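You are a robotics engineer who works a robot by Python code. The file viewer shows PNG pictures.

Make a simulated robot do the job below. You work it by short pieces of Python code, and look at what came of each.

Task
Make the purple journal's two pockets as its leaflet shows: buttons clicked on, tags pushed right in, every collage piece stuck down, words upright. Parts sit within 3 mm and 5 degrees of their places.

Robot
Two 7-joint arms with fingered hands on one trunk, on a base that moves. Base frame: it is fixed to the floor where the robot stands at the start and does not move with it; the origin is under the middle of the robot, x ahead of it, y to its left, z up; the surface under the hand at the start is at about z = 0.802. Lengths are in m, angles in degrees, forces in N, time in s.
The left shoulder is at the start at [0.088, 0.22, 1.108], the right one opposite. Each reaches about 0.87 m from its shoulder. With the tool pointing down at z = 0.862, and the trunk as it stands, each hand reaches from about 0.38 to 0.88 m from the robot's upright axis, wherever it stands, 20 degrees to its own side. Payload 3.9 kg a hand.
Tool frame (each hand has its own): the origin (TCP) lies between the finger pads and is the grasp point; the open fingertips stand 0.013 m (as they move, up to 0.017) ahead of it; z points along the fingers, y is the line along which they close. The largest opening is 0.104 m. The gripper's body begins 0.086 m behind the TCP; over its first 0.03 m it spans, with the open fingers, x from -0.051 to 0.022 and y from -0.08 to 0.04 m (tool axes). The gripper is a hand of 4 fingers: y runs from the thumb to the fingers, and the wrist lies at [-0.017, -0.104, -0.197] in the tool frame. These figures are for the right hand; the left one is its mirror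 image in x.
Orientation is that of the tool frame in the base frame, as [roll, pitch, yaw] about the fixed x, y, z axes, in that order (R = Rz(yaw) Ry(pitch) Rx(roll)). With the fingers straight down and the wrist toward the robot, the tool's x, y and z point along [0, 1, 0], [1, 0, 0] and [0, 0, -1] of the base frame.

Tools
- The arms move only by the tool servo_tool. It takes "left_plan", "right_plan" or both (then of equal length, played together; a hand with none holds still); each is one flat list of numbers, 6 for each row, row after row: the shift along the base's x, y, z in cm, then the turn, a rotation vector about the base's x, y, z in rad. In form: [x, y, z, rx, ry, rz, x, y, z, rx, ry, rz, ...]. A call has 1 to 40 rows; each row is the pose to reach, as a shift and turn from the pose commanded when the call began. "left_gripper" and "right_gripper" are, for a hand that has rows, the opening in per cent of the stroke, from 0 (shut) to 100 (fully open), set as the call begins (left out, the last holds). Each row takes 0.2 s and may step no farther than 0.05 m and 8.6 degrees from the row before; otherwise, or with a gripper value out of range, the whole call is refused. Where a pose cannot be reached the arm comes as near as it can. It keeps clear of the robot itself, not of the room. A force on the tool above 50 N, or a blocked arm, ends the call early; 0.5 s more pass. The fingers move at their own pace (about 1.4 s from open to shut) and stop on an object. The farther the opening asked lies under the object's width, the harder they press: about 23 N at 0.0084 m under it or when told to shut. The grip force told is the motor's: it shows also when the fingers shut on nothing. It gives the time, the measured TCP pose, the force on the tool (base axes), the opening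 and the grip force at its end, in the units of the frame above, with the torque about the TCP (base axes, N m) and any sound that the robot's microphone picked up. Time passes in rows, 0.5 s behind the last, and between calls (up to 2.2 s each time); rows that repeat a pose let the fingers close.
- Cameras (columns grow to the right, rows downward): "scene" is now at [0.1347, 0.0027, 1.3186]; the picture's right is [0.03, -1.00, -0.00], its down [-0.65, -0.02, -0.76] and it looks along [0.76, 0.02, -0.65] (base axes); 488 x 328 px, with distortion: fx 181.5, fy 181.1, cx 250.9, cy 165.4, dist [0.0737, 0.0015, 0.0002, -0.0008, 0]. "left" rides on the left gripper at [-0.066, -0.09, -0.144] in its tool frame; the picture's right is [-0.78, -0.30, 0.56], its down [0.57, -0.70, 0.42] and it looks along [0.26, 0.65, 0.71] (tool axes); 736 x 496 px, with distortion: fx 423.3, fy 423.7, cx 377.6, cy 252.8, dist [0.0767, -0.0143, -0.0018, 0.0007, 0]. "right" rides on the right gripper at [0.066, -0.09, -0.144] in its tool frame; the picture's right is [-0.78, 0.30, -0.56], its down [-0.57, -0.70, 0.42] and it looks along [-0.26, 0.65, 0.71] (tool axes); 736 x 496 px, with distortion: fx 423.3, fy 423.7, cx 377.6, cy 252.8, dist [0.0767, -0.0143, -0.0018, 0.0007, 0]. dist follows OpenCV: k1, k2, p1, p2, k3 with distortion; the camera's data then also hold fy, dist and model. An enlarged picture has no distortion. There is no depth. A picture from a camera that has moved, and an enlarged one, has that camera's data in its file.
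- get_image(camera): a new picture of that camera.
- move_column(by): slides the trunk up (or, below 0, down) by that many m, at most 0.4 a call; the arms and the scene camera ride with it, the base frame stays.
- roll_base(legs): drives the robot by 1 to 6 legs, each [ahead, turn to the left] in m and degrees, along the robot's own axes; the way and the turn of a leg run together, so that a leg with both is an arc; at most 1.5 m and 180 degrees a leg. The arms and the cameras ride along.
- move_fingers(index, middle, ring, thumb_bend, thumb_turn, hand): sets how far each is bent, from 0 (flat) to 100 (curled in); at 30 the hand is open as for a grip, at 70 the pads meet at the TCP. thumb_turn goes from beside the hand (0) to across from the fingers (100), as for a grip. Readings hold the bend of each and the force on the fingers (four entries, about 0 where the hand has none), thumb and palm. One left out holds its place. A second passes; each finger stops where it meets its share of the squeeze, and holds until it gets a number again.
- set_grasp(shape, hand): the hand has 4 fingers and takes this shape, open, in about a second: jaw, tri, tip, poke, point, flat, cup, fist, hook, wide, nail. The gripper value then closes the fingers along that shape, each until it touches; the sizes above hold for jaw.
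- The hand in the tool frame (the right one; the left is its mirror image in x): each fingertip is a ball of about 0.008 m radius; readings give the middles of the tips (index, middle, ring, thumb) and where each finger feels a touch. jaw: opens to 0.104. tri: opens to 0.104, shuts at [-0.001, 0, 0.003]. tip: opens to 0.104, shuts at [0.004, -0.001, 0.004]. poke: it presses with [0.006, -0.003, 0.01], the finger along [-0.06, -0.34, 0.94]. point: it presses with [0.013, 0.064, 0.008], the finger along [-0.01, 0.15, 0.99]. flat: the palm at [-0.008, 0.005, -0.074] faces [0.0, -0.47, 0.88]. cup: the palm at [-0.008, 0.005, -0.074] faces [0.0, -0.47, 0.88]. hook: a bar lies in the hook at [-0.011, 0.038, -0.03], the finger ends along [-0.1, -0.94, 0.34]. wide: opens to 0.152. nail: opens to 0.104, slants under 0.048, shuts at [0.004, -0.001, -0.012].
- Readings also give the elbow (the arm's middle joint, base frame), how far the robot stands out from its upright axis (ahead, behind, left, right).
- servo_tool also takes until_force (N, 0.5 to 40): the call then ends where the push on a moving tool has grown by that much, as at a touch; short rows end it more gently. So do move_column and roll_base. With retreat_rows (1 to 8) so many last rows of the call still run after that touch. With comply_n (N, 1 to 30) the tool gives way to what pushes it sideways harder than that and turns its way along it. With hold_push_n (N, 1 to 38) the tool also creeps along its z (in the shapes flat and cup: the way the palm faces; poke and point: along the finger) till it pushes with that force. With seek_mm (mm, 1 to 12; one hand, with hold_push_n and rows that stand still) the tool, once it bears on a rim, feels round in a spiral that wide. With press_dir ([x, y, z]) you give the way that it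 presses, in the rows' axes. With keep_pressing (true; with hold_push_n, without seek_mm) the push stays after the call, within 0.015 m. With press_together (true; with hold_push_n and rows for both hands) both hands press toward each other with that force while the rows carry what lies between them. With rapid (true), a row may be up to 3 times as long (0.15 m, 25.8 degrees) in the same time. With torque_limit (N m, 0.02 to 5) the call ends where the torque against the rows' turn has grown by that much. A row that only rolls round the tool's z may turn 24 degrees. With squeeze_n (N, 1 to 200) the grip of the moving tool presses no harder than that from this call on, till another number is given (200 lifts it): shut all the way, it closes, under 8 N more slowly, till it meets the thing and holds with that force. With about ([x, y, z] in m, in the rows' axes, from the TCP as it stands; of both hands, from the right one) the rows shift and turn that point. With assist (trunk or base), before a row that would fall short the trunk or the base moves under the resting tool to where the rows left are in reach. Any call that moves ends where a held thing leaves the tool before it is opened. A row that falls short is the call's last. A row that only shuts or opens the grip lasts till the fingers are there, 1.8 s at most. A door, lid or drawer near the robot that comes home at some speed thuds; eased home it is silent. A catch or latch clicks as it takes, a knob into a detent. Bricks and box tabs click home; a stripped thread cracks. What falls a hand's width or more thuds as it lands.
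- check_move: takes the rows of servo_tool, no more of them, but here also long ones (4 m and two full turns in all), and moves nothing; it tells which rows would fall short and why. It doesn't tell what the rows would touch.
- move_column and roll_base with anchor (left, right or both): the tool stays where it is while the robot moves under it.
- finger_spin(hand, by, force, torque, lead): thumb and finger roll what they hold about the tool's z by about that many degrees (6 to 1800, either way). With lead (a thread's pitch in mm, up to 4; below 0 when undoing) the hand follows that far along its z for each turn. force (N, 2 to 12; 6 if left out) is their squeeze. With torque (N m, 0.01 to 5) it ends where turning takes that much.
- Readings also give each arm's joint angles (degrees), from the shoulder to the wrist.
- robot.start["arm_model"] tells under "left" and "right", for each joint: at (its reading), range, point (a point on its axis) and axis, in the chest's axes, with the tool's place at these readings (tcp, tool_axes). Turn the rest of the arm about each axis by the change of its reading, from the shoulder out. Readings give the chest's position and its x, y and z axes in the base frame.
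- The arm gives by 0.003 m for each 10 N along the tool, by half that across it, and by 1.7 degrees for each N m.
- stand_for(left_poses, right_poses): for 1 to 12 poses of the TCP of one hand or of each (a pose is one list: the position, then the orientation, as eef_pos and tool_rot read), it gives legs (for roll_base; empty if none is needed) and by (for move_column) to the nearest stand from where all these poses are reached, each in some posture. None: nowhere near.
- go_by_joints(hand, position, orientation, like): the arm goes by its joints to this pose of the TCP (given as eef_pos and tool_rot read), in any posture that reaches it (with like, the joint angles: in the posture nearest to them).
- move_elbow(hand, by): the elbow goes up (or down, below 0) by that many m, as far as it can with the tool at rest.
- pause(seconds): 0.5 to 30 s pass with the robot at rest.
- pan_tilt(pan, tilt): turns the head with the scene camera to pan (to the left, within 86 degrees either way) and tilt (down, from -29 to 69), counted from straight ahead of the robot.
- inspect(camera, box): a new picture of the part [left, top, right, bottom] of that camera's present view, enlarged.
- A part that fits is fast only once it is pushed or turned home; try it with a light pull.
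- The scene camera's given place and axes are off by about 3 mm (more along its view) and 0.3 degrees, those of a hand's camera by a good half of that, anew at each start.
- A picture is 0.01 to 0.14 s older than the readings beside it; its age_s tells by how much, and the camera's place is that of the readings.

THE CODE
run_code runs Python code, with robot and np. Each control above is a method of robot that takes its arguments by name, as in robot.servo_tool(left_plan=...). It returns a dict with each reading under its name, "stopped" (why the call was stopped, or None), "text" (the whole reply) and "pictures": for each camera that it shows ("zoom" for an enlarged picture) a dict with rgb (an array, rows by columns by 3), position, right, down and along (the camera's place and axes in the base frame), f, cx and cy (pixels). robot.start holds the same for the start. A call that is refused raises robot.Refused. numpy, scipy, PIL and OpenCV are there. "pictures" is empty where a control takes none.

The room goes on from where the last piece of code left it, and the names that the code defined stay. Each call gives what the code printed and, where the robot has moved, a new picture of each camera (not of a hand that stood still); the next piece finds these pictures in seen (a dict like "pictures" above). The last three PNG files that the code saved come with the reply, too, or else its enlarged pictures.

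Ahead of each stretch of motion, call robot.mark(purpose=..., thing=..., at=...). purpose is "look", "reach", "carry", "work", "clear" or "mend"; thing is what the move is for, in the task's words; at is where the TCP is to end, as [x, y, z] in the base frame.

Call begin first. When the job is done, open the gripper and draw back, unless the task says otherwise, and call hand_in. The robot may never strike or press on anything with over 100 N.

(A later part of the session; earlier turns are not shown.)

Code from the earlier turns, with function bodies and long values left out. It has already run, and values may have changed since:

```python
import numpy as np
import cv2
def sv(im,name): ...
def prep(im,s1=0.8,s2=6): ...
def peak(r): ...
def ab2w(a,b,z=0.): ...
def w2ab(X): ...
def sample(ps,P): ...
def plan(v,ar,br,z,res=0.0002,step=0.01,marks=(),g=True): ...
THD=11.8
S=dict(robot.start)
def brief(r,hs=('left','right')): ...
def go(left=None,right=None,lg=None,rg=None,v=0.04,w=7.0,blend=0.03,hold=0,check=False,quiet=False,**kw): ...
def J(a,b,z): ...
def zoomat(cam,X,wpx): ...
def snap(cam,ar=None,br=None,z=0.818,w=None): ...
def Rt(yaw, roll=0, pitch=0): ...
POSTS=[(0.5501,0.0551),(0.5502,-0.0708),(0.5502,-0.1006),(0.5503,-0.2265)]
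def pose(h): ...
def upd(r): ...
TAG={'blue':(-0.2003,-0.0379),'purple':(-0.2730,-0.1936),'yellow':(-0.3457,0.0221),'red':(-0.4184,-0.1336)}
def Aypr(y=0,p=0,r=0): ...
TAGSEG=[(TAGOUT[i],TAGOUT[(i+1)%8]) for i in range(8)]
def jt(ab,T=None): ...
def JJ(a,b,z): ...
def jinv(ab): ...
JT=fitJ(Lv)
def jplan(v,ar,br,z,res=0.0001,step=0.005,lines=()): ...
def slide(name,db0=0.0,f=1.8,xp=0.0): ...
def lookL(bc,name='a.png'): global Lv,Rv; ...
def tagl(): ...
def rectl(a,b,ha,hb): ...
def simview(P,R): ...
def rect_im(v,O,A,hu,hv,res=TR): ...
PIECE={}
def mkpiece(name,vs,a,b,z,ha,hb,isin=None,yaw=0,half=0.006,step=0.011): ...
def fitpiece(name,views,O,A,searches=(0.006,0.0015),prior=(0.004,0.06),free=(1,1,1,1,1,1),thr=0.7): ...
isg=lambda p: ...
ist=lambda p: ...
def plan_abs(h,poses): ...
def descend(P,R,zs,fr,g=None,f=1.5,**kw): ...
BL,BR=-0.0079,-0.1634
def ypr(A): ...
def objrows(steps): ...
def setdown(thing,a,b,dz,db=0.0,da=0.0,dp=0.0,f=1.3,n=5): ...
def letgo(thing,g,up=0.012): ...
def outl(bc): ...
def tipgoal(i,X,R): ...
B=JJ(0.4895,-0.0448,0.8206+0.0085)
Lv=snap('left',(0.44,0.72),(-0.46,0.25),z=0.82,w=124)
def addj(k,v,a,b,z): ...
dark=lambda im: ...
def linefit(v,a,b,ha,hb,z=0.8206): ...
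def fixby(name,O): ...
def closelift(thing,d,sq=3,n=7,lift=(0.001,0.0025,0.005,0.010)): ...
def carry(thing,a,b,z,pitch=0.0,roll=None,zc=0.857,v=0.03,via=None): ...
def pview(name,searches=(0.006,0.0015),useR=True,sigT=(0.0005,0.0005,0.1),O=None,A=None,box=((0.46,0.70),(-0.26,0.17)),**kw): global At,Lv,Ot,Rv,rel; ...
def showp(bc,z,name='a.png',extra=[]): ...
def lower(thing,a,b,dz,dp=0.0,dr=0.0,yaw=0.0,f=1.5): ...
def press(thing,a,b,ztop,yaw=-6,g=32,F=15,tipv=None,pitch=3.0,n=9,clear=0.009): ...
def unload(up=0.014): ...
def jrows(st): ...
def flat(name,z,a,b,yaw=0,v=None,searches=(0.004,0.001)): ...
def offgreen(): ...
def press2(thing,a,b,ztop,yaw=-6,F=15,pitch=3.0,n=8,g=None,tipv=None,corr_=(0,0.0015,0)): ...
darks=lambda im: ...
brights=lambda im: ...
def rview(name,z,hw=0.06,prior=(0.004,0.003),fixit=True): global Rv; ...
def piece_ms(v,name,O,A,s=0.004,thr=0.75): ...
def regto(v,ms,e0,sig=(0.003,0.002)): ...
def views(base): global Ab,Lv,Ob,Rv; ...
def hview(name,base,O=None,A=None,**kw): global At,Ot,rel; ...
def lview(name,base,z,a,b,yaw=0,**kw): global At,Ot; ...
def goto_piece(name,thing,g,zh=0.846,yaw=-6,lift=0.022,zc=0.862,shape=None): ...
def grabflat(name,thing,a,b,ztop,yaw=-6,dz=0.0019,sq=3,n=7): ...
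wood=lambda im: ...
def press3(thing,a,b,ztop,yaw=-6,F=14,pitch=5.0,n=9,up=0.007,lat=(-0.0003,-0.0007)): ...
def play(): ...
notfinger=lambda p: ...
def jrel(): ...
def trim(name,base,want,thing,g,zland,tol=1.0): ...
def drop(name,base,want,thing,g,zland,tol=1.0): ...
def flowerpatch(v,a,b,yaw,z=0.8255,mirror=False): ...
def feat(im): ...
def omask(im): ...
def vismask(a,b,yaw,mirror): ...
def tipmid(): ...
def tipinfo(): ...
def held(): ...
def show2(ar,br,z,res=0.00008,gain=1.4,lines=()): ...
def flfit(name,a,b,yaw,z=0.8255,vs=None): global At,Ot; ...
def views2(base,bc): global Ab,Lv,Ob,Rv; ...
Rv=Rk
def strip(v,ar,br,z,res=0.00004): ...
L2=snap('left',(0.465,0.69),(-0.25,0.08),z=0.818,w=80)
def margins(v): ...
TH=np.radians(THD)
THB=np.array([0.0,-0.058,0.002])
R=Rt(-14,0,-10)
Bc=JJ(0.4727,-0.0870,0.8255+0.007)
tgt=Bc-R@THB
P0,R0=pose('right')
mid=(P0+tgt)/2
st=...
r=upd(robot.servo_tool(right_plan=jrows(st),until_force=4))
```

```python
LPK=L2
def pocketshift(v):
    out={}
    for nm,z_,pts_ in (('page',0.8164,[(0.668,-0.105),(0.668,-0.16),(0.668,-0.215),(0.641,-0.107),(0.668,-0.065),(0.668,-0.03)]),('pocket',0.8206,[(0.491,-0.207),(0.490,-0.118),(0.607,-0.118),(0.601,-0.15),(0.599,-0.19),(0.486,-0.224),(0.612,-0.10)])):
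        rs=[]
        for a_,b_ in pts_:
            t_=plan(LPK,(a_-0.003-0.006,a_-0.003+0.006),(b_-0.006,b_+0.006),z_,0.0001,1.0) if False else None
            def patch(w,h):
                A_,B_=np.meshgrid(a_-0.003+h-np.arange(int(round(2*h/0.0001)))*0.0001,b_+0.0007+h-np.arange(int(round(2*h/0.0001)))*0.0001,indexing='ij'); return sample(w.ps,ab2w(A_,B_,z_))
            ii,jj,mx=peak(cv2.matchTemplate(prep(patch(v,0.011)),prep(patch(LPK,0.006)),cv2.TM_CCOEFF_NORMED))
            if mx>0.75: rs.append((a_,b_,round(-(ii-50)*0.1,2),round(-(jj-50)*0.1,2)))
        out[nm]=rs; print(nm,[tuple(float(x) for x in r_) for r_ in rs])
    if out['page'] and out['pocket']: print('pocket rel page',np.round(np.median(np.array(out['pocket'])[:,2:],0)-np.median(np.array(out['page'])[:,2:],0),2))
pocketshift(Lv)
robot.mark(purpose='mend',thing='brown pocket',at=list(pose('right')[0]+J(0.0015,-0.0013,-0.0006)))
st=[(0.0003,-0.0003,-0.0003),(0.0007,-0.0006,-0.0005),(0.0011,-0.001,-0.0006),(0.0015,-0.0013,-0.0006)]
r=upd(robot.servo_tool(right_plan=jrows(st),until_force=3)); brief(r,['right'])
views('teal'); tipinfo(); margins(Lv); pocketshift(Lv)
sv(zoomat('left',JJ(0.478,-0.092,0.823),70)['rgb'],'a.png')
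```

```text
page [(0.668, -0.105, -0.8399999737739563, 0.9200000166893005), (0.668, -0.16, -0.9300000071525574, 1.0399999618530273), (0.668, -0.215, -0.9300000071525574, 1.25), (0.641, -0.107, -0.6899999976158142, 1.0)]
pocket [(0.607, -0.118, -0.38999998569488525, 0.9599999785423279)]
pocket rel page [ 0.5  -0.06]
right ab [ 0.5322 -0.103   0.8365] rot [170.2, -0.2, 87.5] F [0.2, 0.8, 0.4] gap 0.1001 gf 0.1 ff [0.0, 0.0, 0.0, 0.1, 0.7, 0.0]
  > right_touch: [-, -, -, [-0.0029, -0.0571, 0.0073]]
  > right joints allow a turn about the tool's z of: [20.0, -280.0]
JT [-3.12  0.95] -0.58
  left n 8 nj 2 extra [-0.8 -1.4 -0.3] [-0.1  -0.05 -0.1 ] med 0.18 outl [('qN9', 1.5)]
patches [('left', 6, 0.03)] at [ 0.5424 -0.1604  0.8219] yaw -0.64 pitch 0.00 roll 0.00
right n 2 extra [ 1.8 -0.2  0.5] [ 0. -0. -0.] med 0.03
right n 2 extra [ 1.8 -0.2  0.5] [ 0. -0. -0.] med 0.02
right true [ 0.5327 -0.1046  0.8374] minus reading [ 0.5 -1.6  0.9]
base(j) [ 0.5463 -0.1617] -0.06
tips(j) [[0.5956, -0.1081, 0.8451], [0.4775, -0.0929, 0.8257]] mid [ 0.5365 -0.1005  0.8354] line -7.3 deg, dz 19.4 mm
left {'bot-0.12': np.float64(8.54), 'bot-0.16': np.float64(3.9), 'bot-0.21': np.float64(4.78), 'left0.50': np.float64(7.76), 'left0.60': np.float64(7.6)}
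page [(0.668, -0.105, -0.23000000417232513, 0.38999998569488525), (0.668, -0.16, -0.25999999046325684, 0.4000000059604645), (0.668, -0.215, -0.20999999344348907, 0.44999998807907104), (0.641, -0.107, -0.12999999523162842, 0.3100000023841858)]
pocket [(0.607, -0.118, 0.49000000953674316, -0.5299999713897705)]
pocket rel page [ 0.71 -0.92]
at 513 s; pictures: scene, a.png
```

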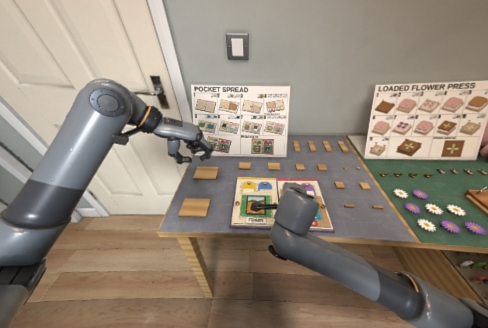

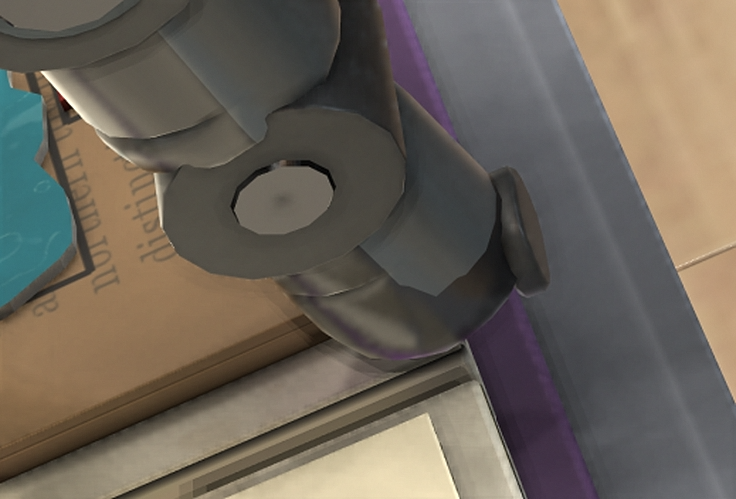

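```python
fin=J(0.515,-0.245,0.92)
robot.mark(purpose='clear',thing='brown pocket',at=list(fin))
r=upd(robot.servo_tool(right_plan=jrows([(-0.002,0.0012,0.001),(-0.004,0.002,0.006),(-0.005,0.002,0.018)])))
P0,R0=pose('right')
go(right=[(P0+J(-0.003,-0.015,0.03),Rt(-14,0,-7)),(fin,Rt(-10,0,0))],v=0.04,blend=0.03)
views('teal'); margins(Lv); pocketshift(Lv)
Rv3=snap('right',(0.465,0.69),(-0.25,-0.07),z=0.818,w=110); Rv3.extra=Rv.extra.copy()
a1=np.hstack([strip(Rv3,(0.590,0.602),(-0.100,-0.080),z) for z in (0.8164,0.8206)])
a2=np.hstack([strip(Rv3,(0.575,0.587),(-0.244,-0.224),z) for z in (0.8164,0.8206)])
a3=np.hstack([strip(Rv3,(0.470,0.484),(-0.170,-0.150),z) for z in (0.8164,0.8206)])
sv(np.vstack([a1,a2,a3]),'a.png')
sv(jplan(Lv,(0.47,0.69),(-0.25,0.08),0.8176,res=0.00028,step=0,lines=tagl()),'b.png')
```

```text
right ab [ 0.5127 -0.2462  0.9155] rot [179.9, 0.1, 92.0] F [-0.5, -0.4, 0.7] gap 0.1001 gf 0.1 ff [0.0, 0.0, 0.0, 0.1, 0.0, 0.0]
  > right joints allow a turn about the tool's z of: [90.0, -240.0]
JT [-3.54  0.21] -0.44
  left n 11 nj 2 extra [-0.8 -1.5 -0.3] [-0.1  -0.05 -0.1 ] med 0.42 outl [('qN4', 0.7), ('qN5', 0.6), ('qN8', 1.6), ('qN9', 1.6)]
patches [('left', 6, 0.03)] at [ 0.5416 -0.1608  0.8219] yaw -0.69 pitch 0.00 roll 0.00
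right n 8 extra [ 1.9 -0.3 -0.8] [0.01 0.02 0.14] med 0.06
right n 12 extra [ 1.9 -0.3 -1. ] [0.   0.03 0.16] med 0.05
right true [ 0.5126 -0.2473  0.9174] minus reading [-0.1 -1.1  1.9]
base(j) [ 0.5457 -0.1613] -0.25
left {'bot-0.12': np.float64(4.7), 'bot-0.16': np.float64(5.42), 'bot-0.21': np.float64(5.02), 'left0.50': np.float64(8.24), 'left0.60': np.float64(7.8)}
page [(0.668, -0.105, -1.0700000524520874, -0.03999999910593033), (0.668, -0.16, -1.2899999618530273, -0.03999999910593033), (0.668, -0.215, -1.409999966621399, 0.07000000029802322), (0.641, -0.107, -0.9700000286102295, -0.009999999776482582)]
pocket [(0.491, -0.207, -0.14000000059604645, -0.8399999737739563), (0.49, -0.118, -0.17000000178813934, -1.0199999809265137), (0.607, -0.118, -0.3700000047683716, -0.9100000262260437), (0.601, -0.15, -0.3400000035762787, -0.8700000047683716), (0.599, -0.19, -0.3199999928474426, -0.8100000023841858)]
pocket rel page [ 0.86 -0.85]
at 516 s; pictures: scene, right, a.png, b.png
```

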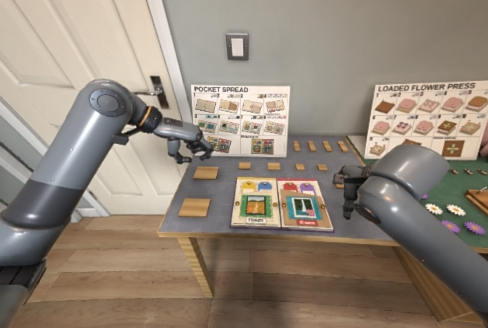

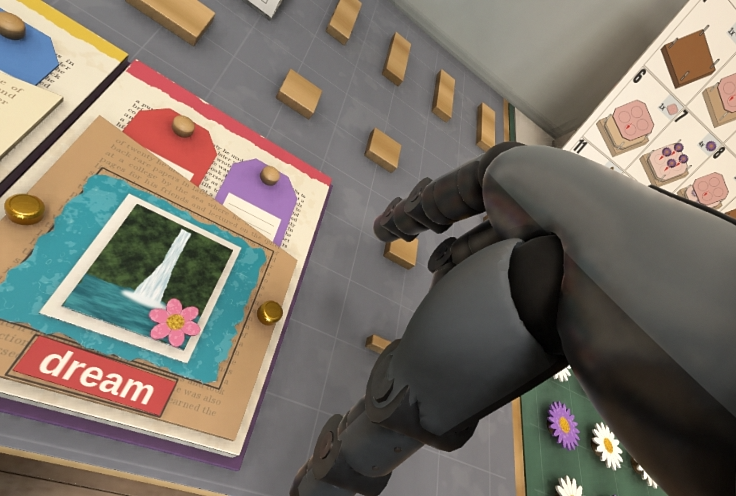

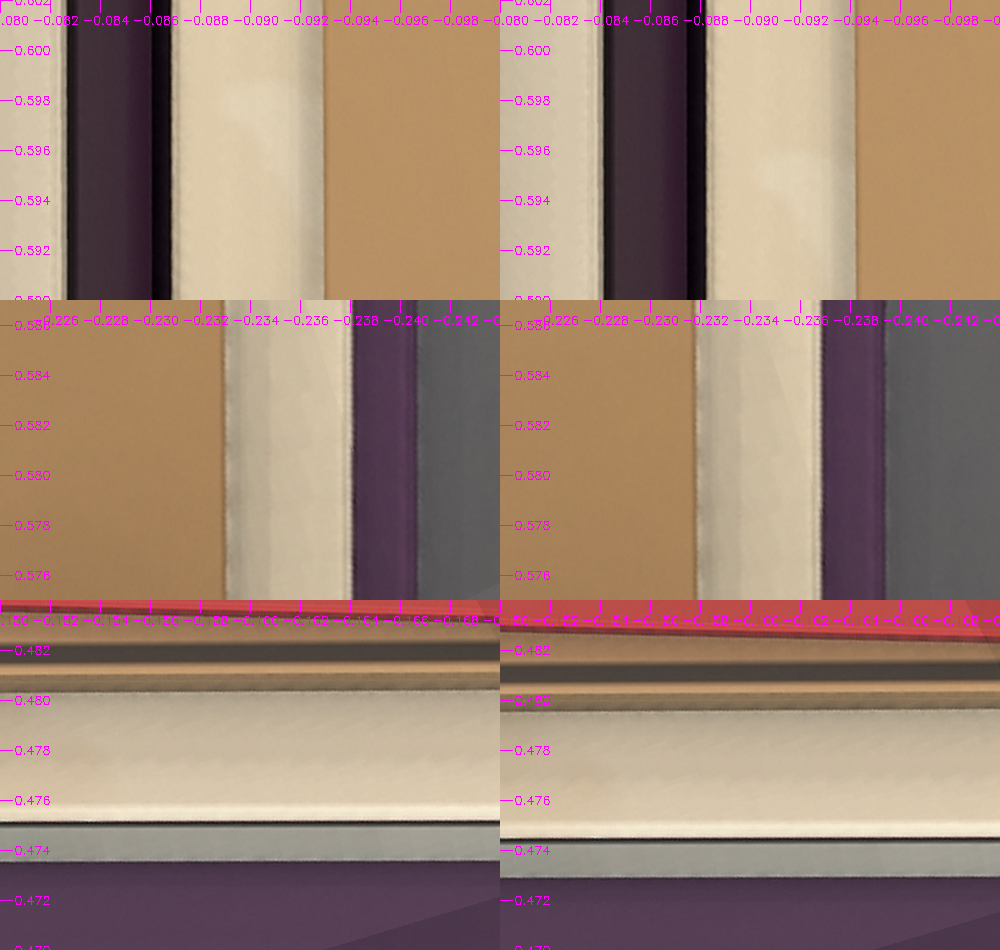

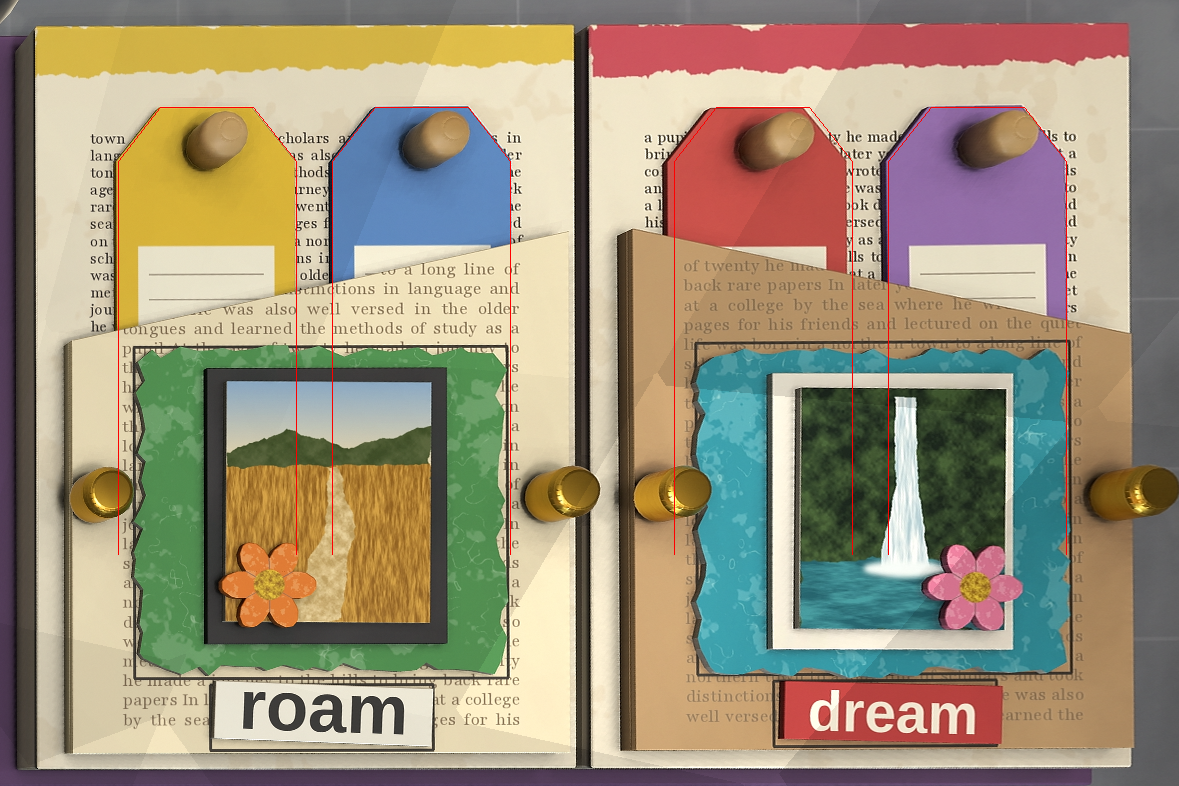

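```python
print(TAG); print(TAGSEG)
sv(jplan(Rv3,(0.59,0.685),(-0.245,-0.08),0.8176,res=0.00013,step=0.01,lines=tagl()),'a.png')
L3_=snap('left',(0.58,0.69),(-0.25,0.08),z=0.818,w=80); L3_.extra=Lv.extra.copy()
sv(jplan(L3_,(0.59,0.685),(-0.245,-0.08),0.8176,res=0.00013,step=0.01,lines=tagl()),'b.png')
```

```text
{'blue': (-0.2003, -0.0379), 'purple': (-0.273, -0.1936), 'yellow': (-0.3457, 0.0221), 'red': (-0.4184, -0.1336)}
[((-0.118, -0.021), (-0.113, -0.025)), ((-0.113, -0.025), (-0.003, -0.025)), ((-0.003, -0.025), (0.012, -0.013)), ((0.012, -0.013), (0.012, 0.013)), ((0.012, 0.013), (-0.003, 0.025)), ((-0.003, 0.025), (-0.113, 0.025)), ((-0.113, 0.025), (-0.118, 0.021)), ((-0.118, 0.021), (-0.118, -0.021))]
at 516 s; pictures: a.png, b.png
```

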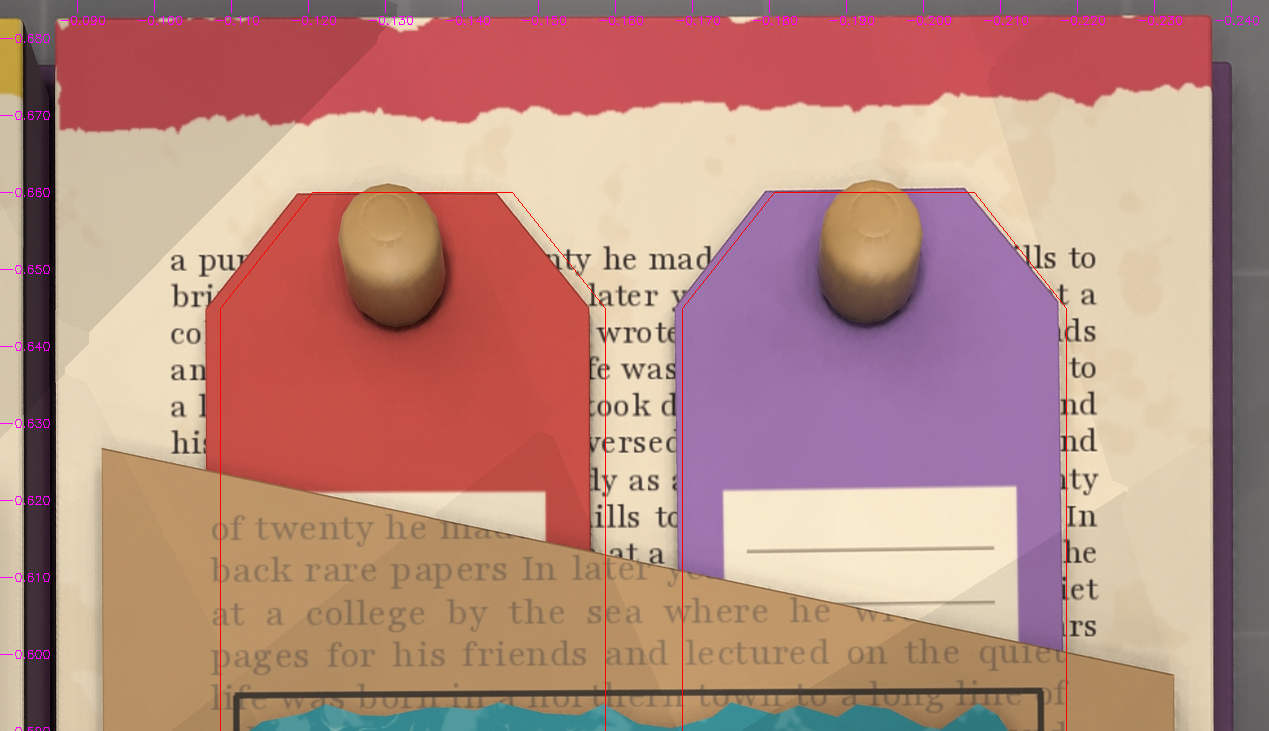

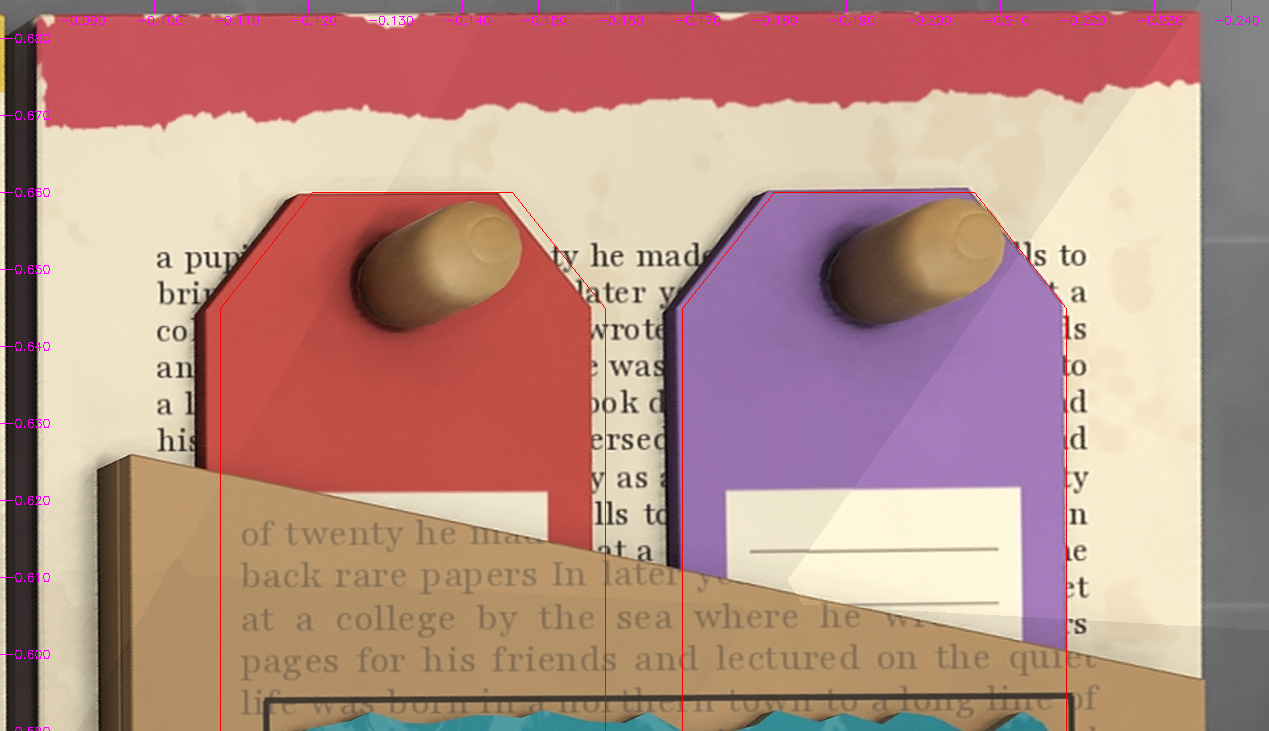

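```python
L4_=snap('left',(0.465,0.69),(-0.25,0.08),z=0.818,w=80); L4_.extra=Lv.extra.copy()
def edge1(v,a0,b0,z,half=0.003,w=0.003):
    s=np.arange(-half,half,0.00004); t=np.linspace(-w,w,30); Sg,T=np.meshgrid(s,t); q=jt(np.stack([a0+Sg,b0+T,0*T],-1))
    g=sample(v.ps,ab2w(q[...,0],q[...,1],z)).astype(np.float32).mean(0); d=np.linalg.norm(np.gradient(cv2.GaussianBlur(g[None],(0,0),3)[0],axis=0),axis=1)
    return a0+s[np.argmax(d)]
for v_,lab in ((L2,'before'),(L4_,'now')):
    for n in ('yellow','blue','red','purple'):
        b_=TAG[n][1]+0.009+(0.002 if n=='red' else 0)
        top=edge1(v_,0.660,b_,0.8176,w=0.002); bb=b_ if n in('yellow','purple') else b_
        pb=edge1(v_,0.4795,{'yellow':0.035,'blue':-0.05,'red':-0.12,'purple':-0.205}[n],0.8206,half=0.002); pt=edge1(v_,0.6835,b_,0.8164,half=0.002)
        print(lab,n,'top %.4f  - pocket bottom %.1f mm   page top - tag top %.1f'%(top,(top-pb)*1000,(pt-top)*1000))
Lv_=Lv
for nm,z_,a_,b_ in (('green',0.8219,0.5463,-0.0071),('black',0.8231,0.547,-0.0073),('field',0.8243,0.548,-0.0068),('roam',0.8218,0.490,-0.008),('orange',0.8263,0.524,0.0104),('teal',0.8219,0.5457,-0.1613),('white',0.8231,0.546,-0.1624),('wf',0.8243,0.546,-0.1633),('dream',0.8218,0.4905,-0.1635),('pink',0.8263,0.524,-0.1807)):
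    try:
        kw=dict(free=(1,1,0,0,0,1)); import io,contextlib
        with contextlib.redirect_stdout(io.StringIO()):
            O1,A1=(fitpiece(nm,[L4_],JJ(a_,b_,z_),Aypr(JT[2]),**kw) if 'pts' in PIECE[nm] else PIECE[nm]['fit']([L4_],JJ(a_,b_,z_),Aypr(JT[2]),**kw))
        print(nm,np.round(jinv(w2ab(O1))[:2],4),'yaw %.1f'%(ypr(A1)[0]-JT[2]))
    except Exception as e: print(nm,e)
for bc in (BL,BR):
    for a_,ha,hb in ((0.547,0.046,0.052),(0.490,0.0091,0.031)):
        lf=linefit(L4_,a_,bc,ha,hb); print('outline',{k:x.tolist() for k,x in lf.items()})
sv(jplan(L4_,(0.472,0.512),(-0.05,0.035),0.8218,res=0.00008,step=0.01),'a.png')
ims=[zoomat('left',JJ(p_[0],p_[1],0.824),30)['rgb'] for p_ in POSTS]
sv(np.vstack([np.hstack([cv2.resize(i,(490,330)) for i in ims[:2]]),np.hstack([cv2.resize(i,(490,330)) for i in ims[2:]])]),'b.png')
```

```text
before yellow top 0.6608  - pocket bottom 181.3 mm   page top - tag top 23.6
before blue top 0.6611  - pocket bottom 181.2 mm   page top - tag top 23.7
before red top 0.6603  - pocket bottom 180.0 mm   page top - tag top 24.7
before purple top 0.6609  - pocket bottom 180.3 mm   page top - tag top 24.5
now yellow top 0.6601  - pocket bottom 181.1 mm   page top - tag top 23.6
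now blue top 0.6603  - pocket bottom 181.1 mm   page top - tag top 23.6
now red top 0.6599  - pocket bottom 179.8 mm   page top - tag top 23.9
now purple top 0.6604  - pocket bottom 180.1 mm   page top - tag top 23.7
green [ 0.5463 -0.0065] yaw 0.1
black [ 0.547  -0.0067] yaw 0.1
field [ 0.5477 -0.0063] yaw -0.4
roam [ 0.4901 -0.007 ] yaw -2.2
orange [0.5242 0.0115] yaw -0.2
teal [ 0.5456 -0.1612] yaw -0.3
white [ 0.5455 -0.1623] yaw -0.0
wf [ 0.5458 -0.1636] yaw -0.5
dream [ 0.4903 -0.1643] yaw -1.4
pink [ 0.5241 -0.1804] yaw -1.7
outline {'top': [0.5919, 0.5917], 'bot': [0.5006, 0.5], 'left': [0.0438, 0.0441], 'right': [-0.059, -0.0589]}
outline {'top': [0.499, 0.4997], 'bot': [0.4801, 0.4799], 'left': [0.0232, 0.023], 'right': [-0.0384, -0.0385]}
outline {'top': [0.5932, 0.5929], 'bot': [0.5009, 0.5008], 'left': [-0.1115, -0.111], 'right': [-0.2152, -0.2148]}
outline {'top': [0.4992, 0.4993], 'bot': [0.4814, 0.4811], 'left': [-0.1329, -0.1327], 'right': [-0.1944, -0.1944]}
at 516 s; pictures: a.png, b.png
```

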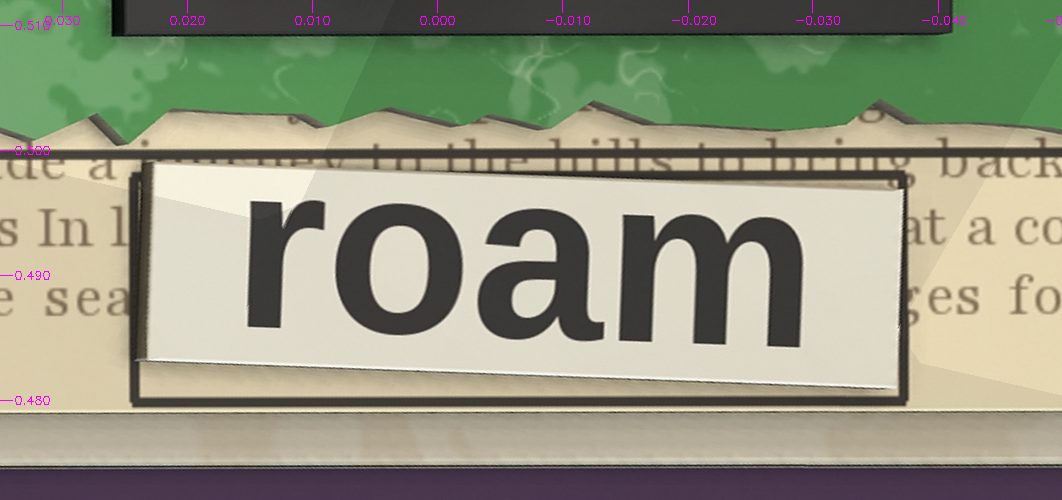

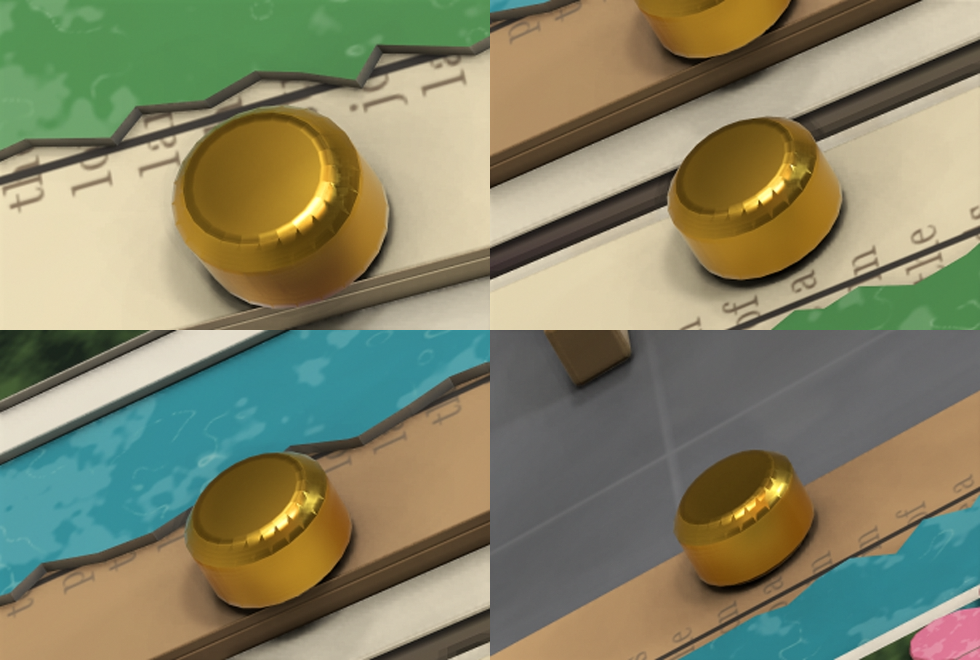

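```python
R=Rt(-12,0,-1); tgt=JJ(0.5083,-0.1800,0)-R@np.array([0.0015,-0.0185,0])+J(-0.0008,0.002,0); tgt[2]=0.8245
robot.mark(purpose='reach',thing='pink flower',at=list(tgt+J(0,0,-0.004)))
go(right=[(tgt+J(0,-0.012,0.035),R),(tgt+J(0,0,0.01),R),(tgt,R)],v=0.022,blend=0.012,rg=30); print(S['right_fingertips'])
views('teal'); tipinfo(); flfit('pink',0.524,-0.1805,-2,z=0.8263)
show2((0.495,0.555),(-0.215,-0.14),0.8263,res=0.0001)
```

```text
right ab [ 0.5218 -0.1798  0.8268] rot [179.0, 0.1, 89.8] F [0.2, -0.1, 0.4] gap 0.031 gf 0.1 ff [0.0, 0.0, 0.1, 0.0, 0.0, 0.1]
  > right joints allow a turn about the tool's z of: [30.0, -260.0]
[[0.0088, 0.0215, -0.0117], [-0.0115, -0.0046, -0.0456], [-0.0303, -0.0066, -0.0541], [0.0008, -0.0242, -0.0132]]
JT [-4.33  1.27] -0.48
  left n 11 nj 2 extra [-0.5 -1.2  0.7] [-0.11 -0.05 -0.11] med 0.32 outl [('qN0', 0.7), ('qN9', 1.1), ('qN12', 1.1)]
patches [('left', 6, 0.08)] at [ 0.5417 -0.1601  0.8219] yaw -0.66 pitch 0.00 roll 0.00
right n 6 extra [1.  0.5 0. ] [-0. -0.  0.] med 0.04
right n 6 extra [1.  0.5 0.1] [-0. -0.  0.] med 0.03
right true [ 0.5215 -0.1809  0.8271] minus reading [-0.3 -1.1  0.3]
base(j) [ 0.5467 -0.1616] -0.18
tips(j) [[0.5493, -0.1782, 0.8392], [0.5029, -0.1769, 0.8399]] mid [ 0.5261 -0.1775  0.8395] line -1.6 deg, dz -0.7 mm
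patches [('left', 9, 0.16), ('right', 9, 0.11)] at [ 0.52   -0.1792  0.8263] yaw -2.37 pitch 0.00 roll 0.00
centre(j) [ 0.5251 -0.1809] yaw(j) -1.88 rel base [-21.6 -19.3]
at 518 s; pictures: scene, right, a.png, b.png
```

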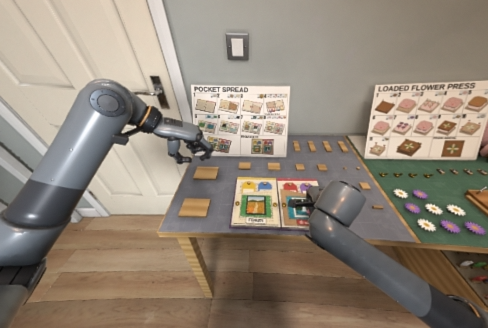

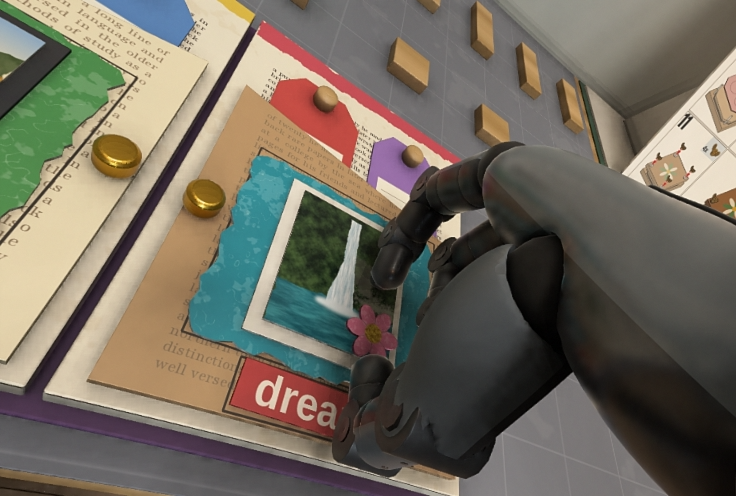

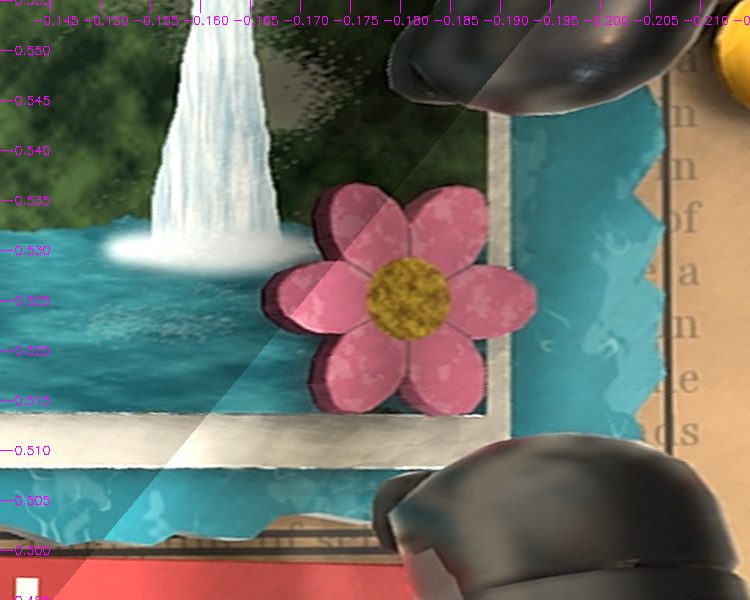

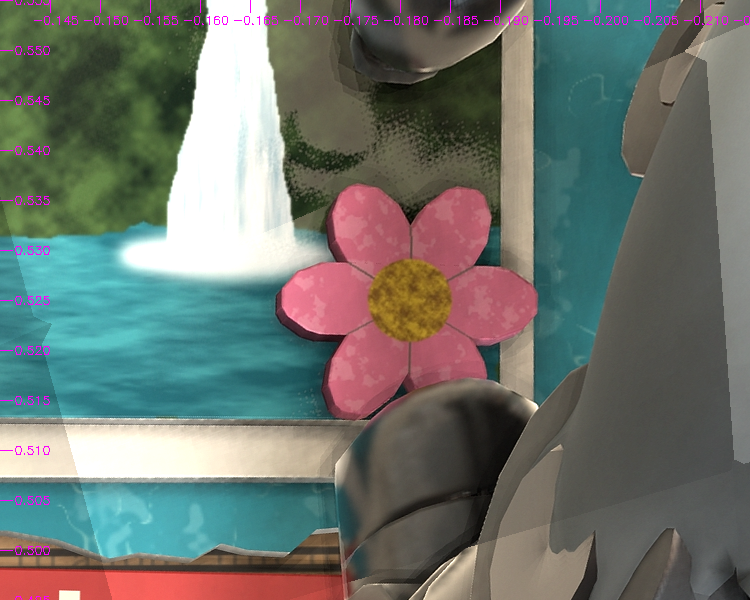

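```python
def layers(names):
    import io,contextlib; out={}
    v_=snap('left',(0.465,0.62),(-0.25,0.08),z=0.822,w=90); v_.extra=Lv.extra.copy()
    G={'green':(0.8219,0.5463,-0.0067,0),'black':(0.8231,0.547,-0.0069,0),'field':(0.8243,0.5477,-0.0065,0),'roam':(0.8218,0.490,-0.007,-2),'orange':(0.8263,0.524,0.011,0),'teal':(0.8219,0.5462,-0.1613,0),'white':(0.8231,0.546,-0.1624,0),'wf':(0.8243,0.5463,-0.1636,0),'dream':(0.8218,0.491,-0.1643,-1.4),'pink':(0.8263,0.5246,-0.1807,-2)}
    for nm in names:
        z_,a_,b_,y_=G[nm]; buf=io.StringIO()
        with contextlib.redirect_stdout(buf):
            O1,A1=(fitpiece(nm,[v_],JJ(a_,b_,z_),Aypr(JT[2]+y_),free=(1,1,0,0,0,1)) if 'pts' in PIECE[nm] else PIECE[nm]['fit']([v_],JJ(a_,b_,z_),Aypr(JT[2]+y_),free=(1,1,0,0,0,1)))
        out[nm]=jinv(w2ab(O1))[:2]; print(nm,np.round((out[nm]-out[names[0]])*1000,2),np.round(out[nm],4),'yaw %.1f'%(ypr(A1)[0]-JT[2]),buf.getvalue().strip()[-100:].split(' at ')[0][-40:])
layers(['dream','teal','wf','pink'])
robot.mark(purpose='work',thing='pink flower',at=list(pose('right')[0]+J(0.0055,-0.003,-0.006)))
st=[(0.0008,-0.0014,-0.002),(0.0015,-0.0026,-0.0045),(0.002,-0.003,-0.0058)]+[(0.002+0.0004*i,-0.003,-0.0059) for i in range(1,11)]
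r=upd(robot.servo_tool(right_plan=jrows(st),until_force=2)); brief(r,['right'])
views('teal'); tipinfo(); layers(['dream','teal','wf','pink'])
show2((0.495,0.555),(-0.215,-0.14),0.8263,res=0.0001)
```

```text
dream [0. 0.] [ 0.4915 -0.1647] yaw -1.4 patches [('left', 19, 0.03)]
teal [55.26  3.14] [ 0.5467 -0.1616] yaw -0.1 patches [('left', 6, 0.08)]
wf [55.25  0.84] [ 0.5467 -0.1639] yaw -0.5 patches [('left', 29, 0.07)]
pink [ 33.67 -15.99] [ 0.5252 -0.1807] yaw -1.9 patches [('left', 9, 0.07)]
right ab [ 0.5279 -0.1829  0.819 ] rot [178.9, 0.1, 89.9] F [0.4, -0.3, 0.3] gap 0.0317 gf 0.0 ff [0.2, 0.0, 0.0, 0.1, 0.1, 0.0]
  > right joints allow a turn about the tool's z of: [30.0, -250.0]
JT [-4.46  1.15] -0.48
  left n 10 nj 2 extra [-0.5 -1.2  0.4] [-0.1  -0.04 -0.1 ] med 0.33 outl [('qN0', 1.0), ('qN9', 1.0), ('qN12', 1.1)]
patches [('left', 6, 0.08)] at [ 0.5416 -0.1601  0.8219] yaw -0.65 pitch 0.00 roll 0.00
right n 6 extra [ 1.8  0.  -1. ] [-0.01  0.01  0.02] med 0.03
right n 6 extra [ 1.8  0.  -0.9] [-0.01  0.01  0.02] med 0.03
right true [ 0.5275 -0.1841  0.8207] minus reading [-0.4 -1.2  1.7]
base(j) [ 0.5467 -0.1616] -0.17
tips(j) [[0.5554, -0.1812, 0.8328], [0.5076, -0.1798, 0.8333]] mid [ 0.5315 -0.1805  0.833 ] line -1.7 deg, dz -0.5 mm
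dream [0. 0.] [ 0.4915 -0.1647] yaw -1.3 patches [('left', 18, 0.03)]
teal [55.28  3.15] [ 0.5468 -0.1615] yaw -0.1 patches [('left', 6, 0.08)]
wf [55.3   0.84] [ 0.5468 -0.1638] yaw -0.4 patches [('left', 25, 0.06)]
pink [ 33.68 -16.  ] [ 0.5252 -0.1807] yaw -1.9 patches [('left', 9, 0.08)]
at 521 s; pictures: scene, right, a.png, b.png
```

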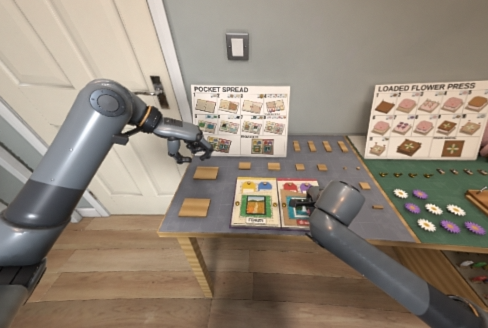

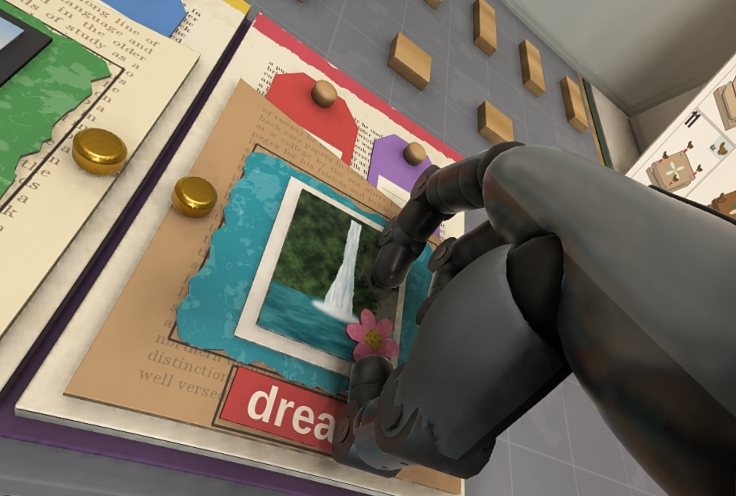

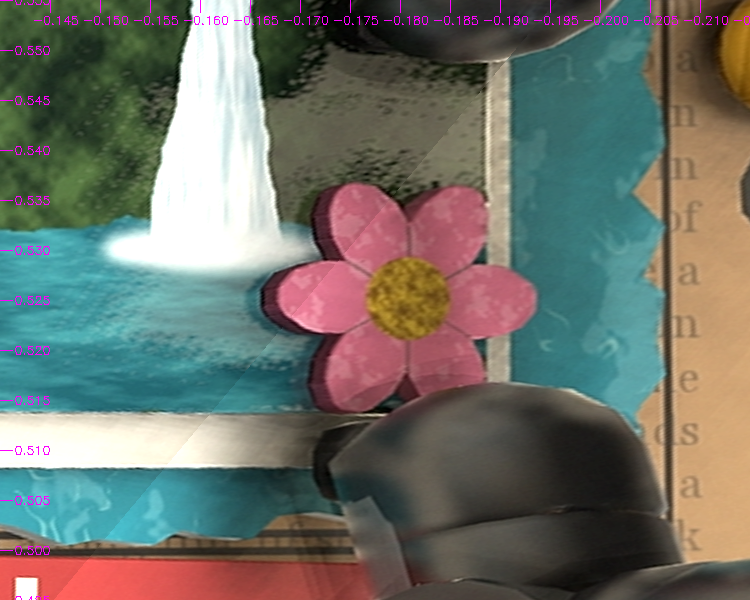

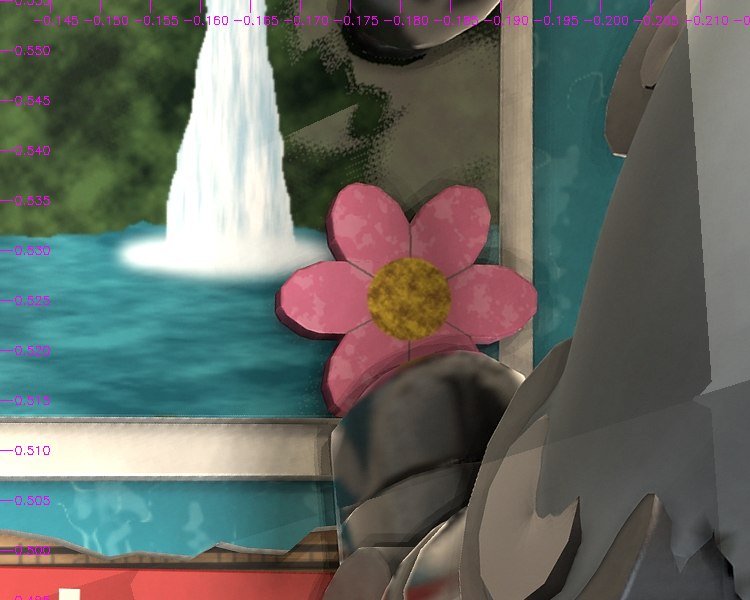

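```python
r=upd(robot.servo_tool(right_plan=jrows([(0.00035*i,0,0.0001) for i in range(1,6)]),until_force=2)); brief(r,['right'])
views('teal'); tipinfo(); layers(['dream','teal','wf','pink']); pocketshift(Lv)
show2((0.495,0.555),(-0.215,-0.14),0.8263,res=0.0001)
```

```text
right ab [ 0.5302 -0.1825  0.8191] rot [178.9, 0.1, 89.9] F [-1.0, 0.0, 0.2] gap 0.032 gf 0.1 ff [0.3, 0.0, 0.0, 0.0, 0.9, 0.1]
STOPPED: stopped in row 5 (right hand): the force on the tool changed by as much as was asked; the commanded pose now lies on the row's line, as far along as the tool got
  > right_touch: [-, -, -, [0.0065, -0.0189, -0.0052]]
  > right joints allow a turn about the tool's z of: [30.0, -250.0]
  > stopped in row 5 (right hand): the force on the tool changed by as much as was asked; the commanded pose now lies on the row's line, as far along as the tool got
JT [-4.45  1.36] -0.52
  left n 11 nj 2 extra [-0.5 -1.1  0.7] [-0.1  -0.04 -0.1 ] med 0.32 outl [('qN0', 0.7), ('qN9', 1.1), ('qN12', 1.5)]
patches [('left', 6, 0.09)] at [ 0.5421 -0.1598  0.8219] yaw -0.83 pitch 0.00 roll 0.00
right n 6 extra [ 1.5  1.  -1.6] [-0.01  0.01  0.01] med 0.02
right n 6 extra [ 1.4  1.  -1.6] [-0.01  0.01  0.02] med 0.02
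right true [ 0.5286 -0.1835  0.8206] minus reading [-1.6 -1.   1.5]
base(j) [ 0.5472 -0.1615] -0.31
tips(j) [[0.5574, -0.1812, 0.8335], [0.5097, -0.1799, 0.8332]] mid [ 0.5336 -0.1805  0.8334] line -1.5 deg, dz 0.3 mm
dream [0. 0.] [ 0.4921 -0.1644] yaw -1.5 patches [('left', 18, 0.03)]
teal [55.25  2.96] [ 0.5473 -0.1614] yaw -0.2 patches [('left', 6, 0.1)]
wf [55.26  0.68] [ 0.5473 -0.1637] yaw -0.4 patches [('left', 25, 0.08)]
pink [ 34.43 -16.17] [ 0.5265 -0.1805] yaw -1.8 patches [('left', 8, 0.07)]
page [(0.668, -0.105, -1.4299999475479126, 0.7300000190734863), (0.668, -0.16, -1.659999966621399, 0.9200000166893005), (0.668, -0.215, -1.7799999713897705, 1.1699999570846558), (0.641, -0.107, -1.2599999904632568, 0.7599999904632568)]
pocket [(0.49, -0.118, 0.6200000047683716, 0.10000000149011612), (0.607, -0.118, 0.019999999552965164, -0.11999999731779099), (0.601, -0.15, -0.029999999329447746, 0.03999999910593033), (0.599, -0.19, -0.12999999523162842, 0.25999999046325684)]
pocket rel page [ 1.54 -0.77]
at 523 s; pictures: scene, a.png, b.png
```

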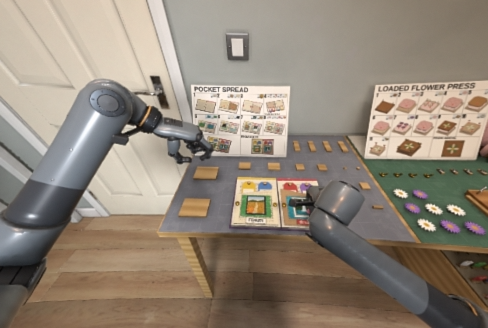

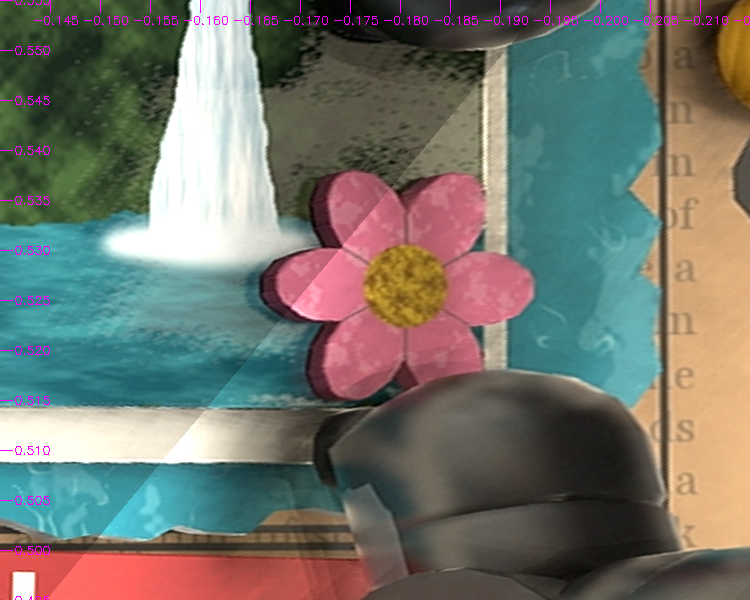

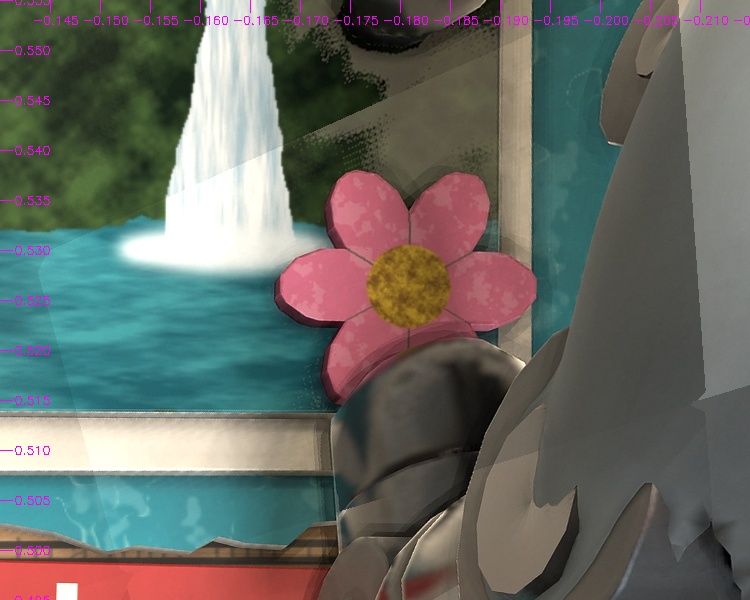

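```python
r=upd(robot.servo_tool(right_plan=jrows([(-0.0012,0,0.0001),(-0.0025,0,0.0003),(-0.0035,0,0.0005)]))); brief(r,['right'])
views('teal'); tipinfo(); layers(['dream','teal','wf','pink'])
show2((0.495,0.555),(-0.215,-0.14),0.8263,res=0.0001)
```

```text
right ab [ 0.5249 -0.1829  0.8195] rot [178.9, 0.1, 89.9] F [-0.1, -0.5, 0.5] gap 0.0318 gf 0.0 ff [0.2, 0.0, 0.0, 0.0, 0.0, 0.0]
  > right joints allow a turn about the tool's z of: [30.0, -250.0]
JT [-3.69  1.54] -0.48
  left n 10 nj 2 extra [-0.5 -0.8  0.9] [-0.1  -0.04 -0.1 ] med 0.3 outl [('qN5', 0.7), ('qN9', 1.1), ('qN12', 1.6)]
patches [('left', 6, 0.09)] at [ 0.5431 -0.1597  0.8219] yaw -0.58 pitch 0.00 roll 0.00
right n 6 extra [ 1.3 -1.5  0.4] [ 0.05 -0.05 -0.07] med 0.06
right n 6 extra [ 1.3 -1.5  0.4] [ 0.05 -0.05 -0.07] med 0.06
right true [ 0.5266 -0.1834  0.8206] minus reading [ 1.7 -0.5  1.1]
base(j) [ 0.5475 -0.1615] -0.1
tips(j) [[0.5547, -0.1812, 0.8335], [0.508, -0.1797, 0.8335]] mid [ 0.5313 -0.1805  0.8335] line -1.8 deg, dz -0.0 mm
dream [0. 0.] [ 0.4923 -0.1647] yaw -1.3 patches [('left', 19, 0.03)]
teal [55.27  3.23] [ 0.5475 -0.1615] yaw -0.0 patches [('left', 6, 0.1)]
wf [55.19  0.94] [ 0.5475 -0.1638] yaw -0.4 patches [('left', 23, 0.06)]
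pink [ 34.4  -15.95] [ 0.5267 -0.1807] yaw -1.7 patches [('left', 8, 0.07)]
at 523 s; pictures: scene, a.png, b.png
```

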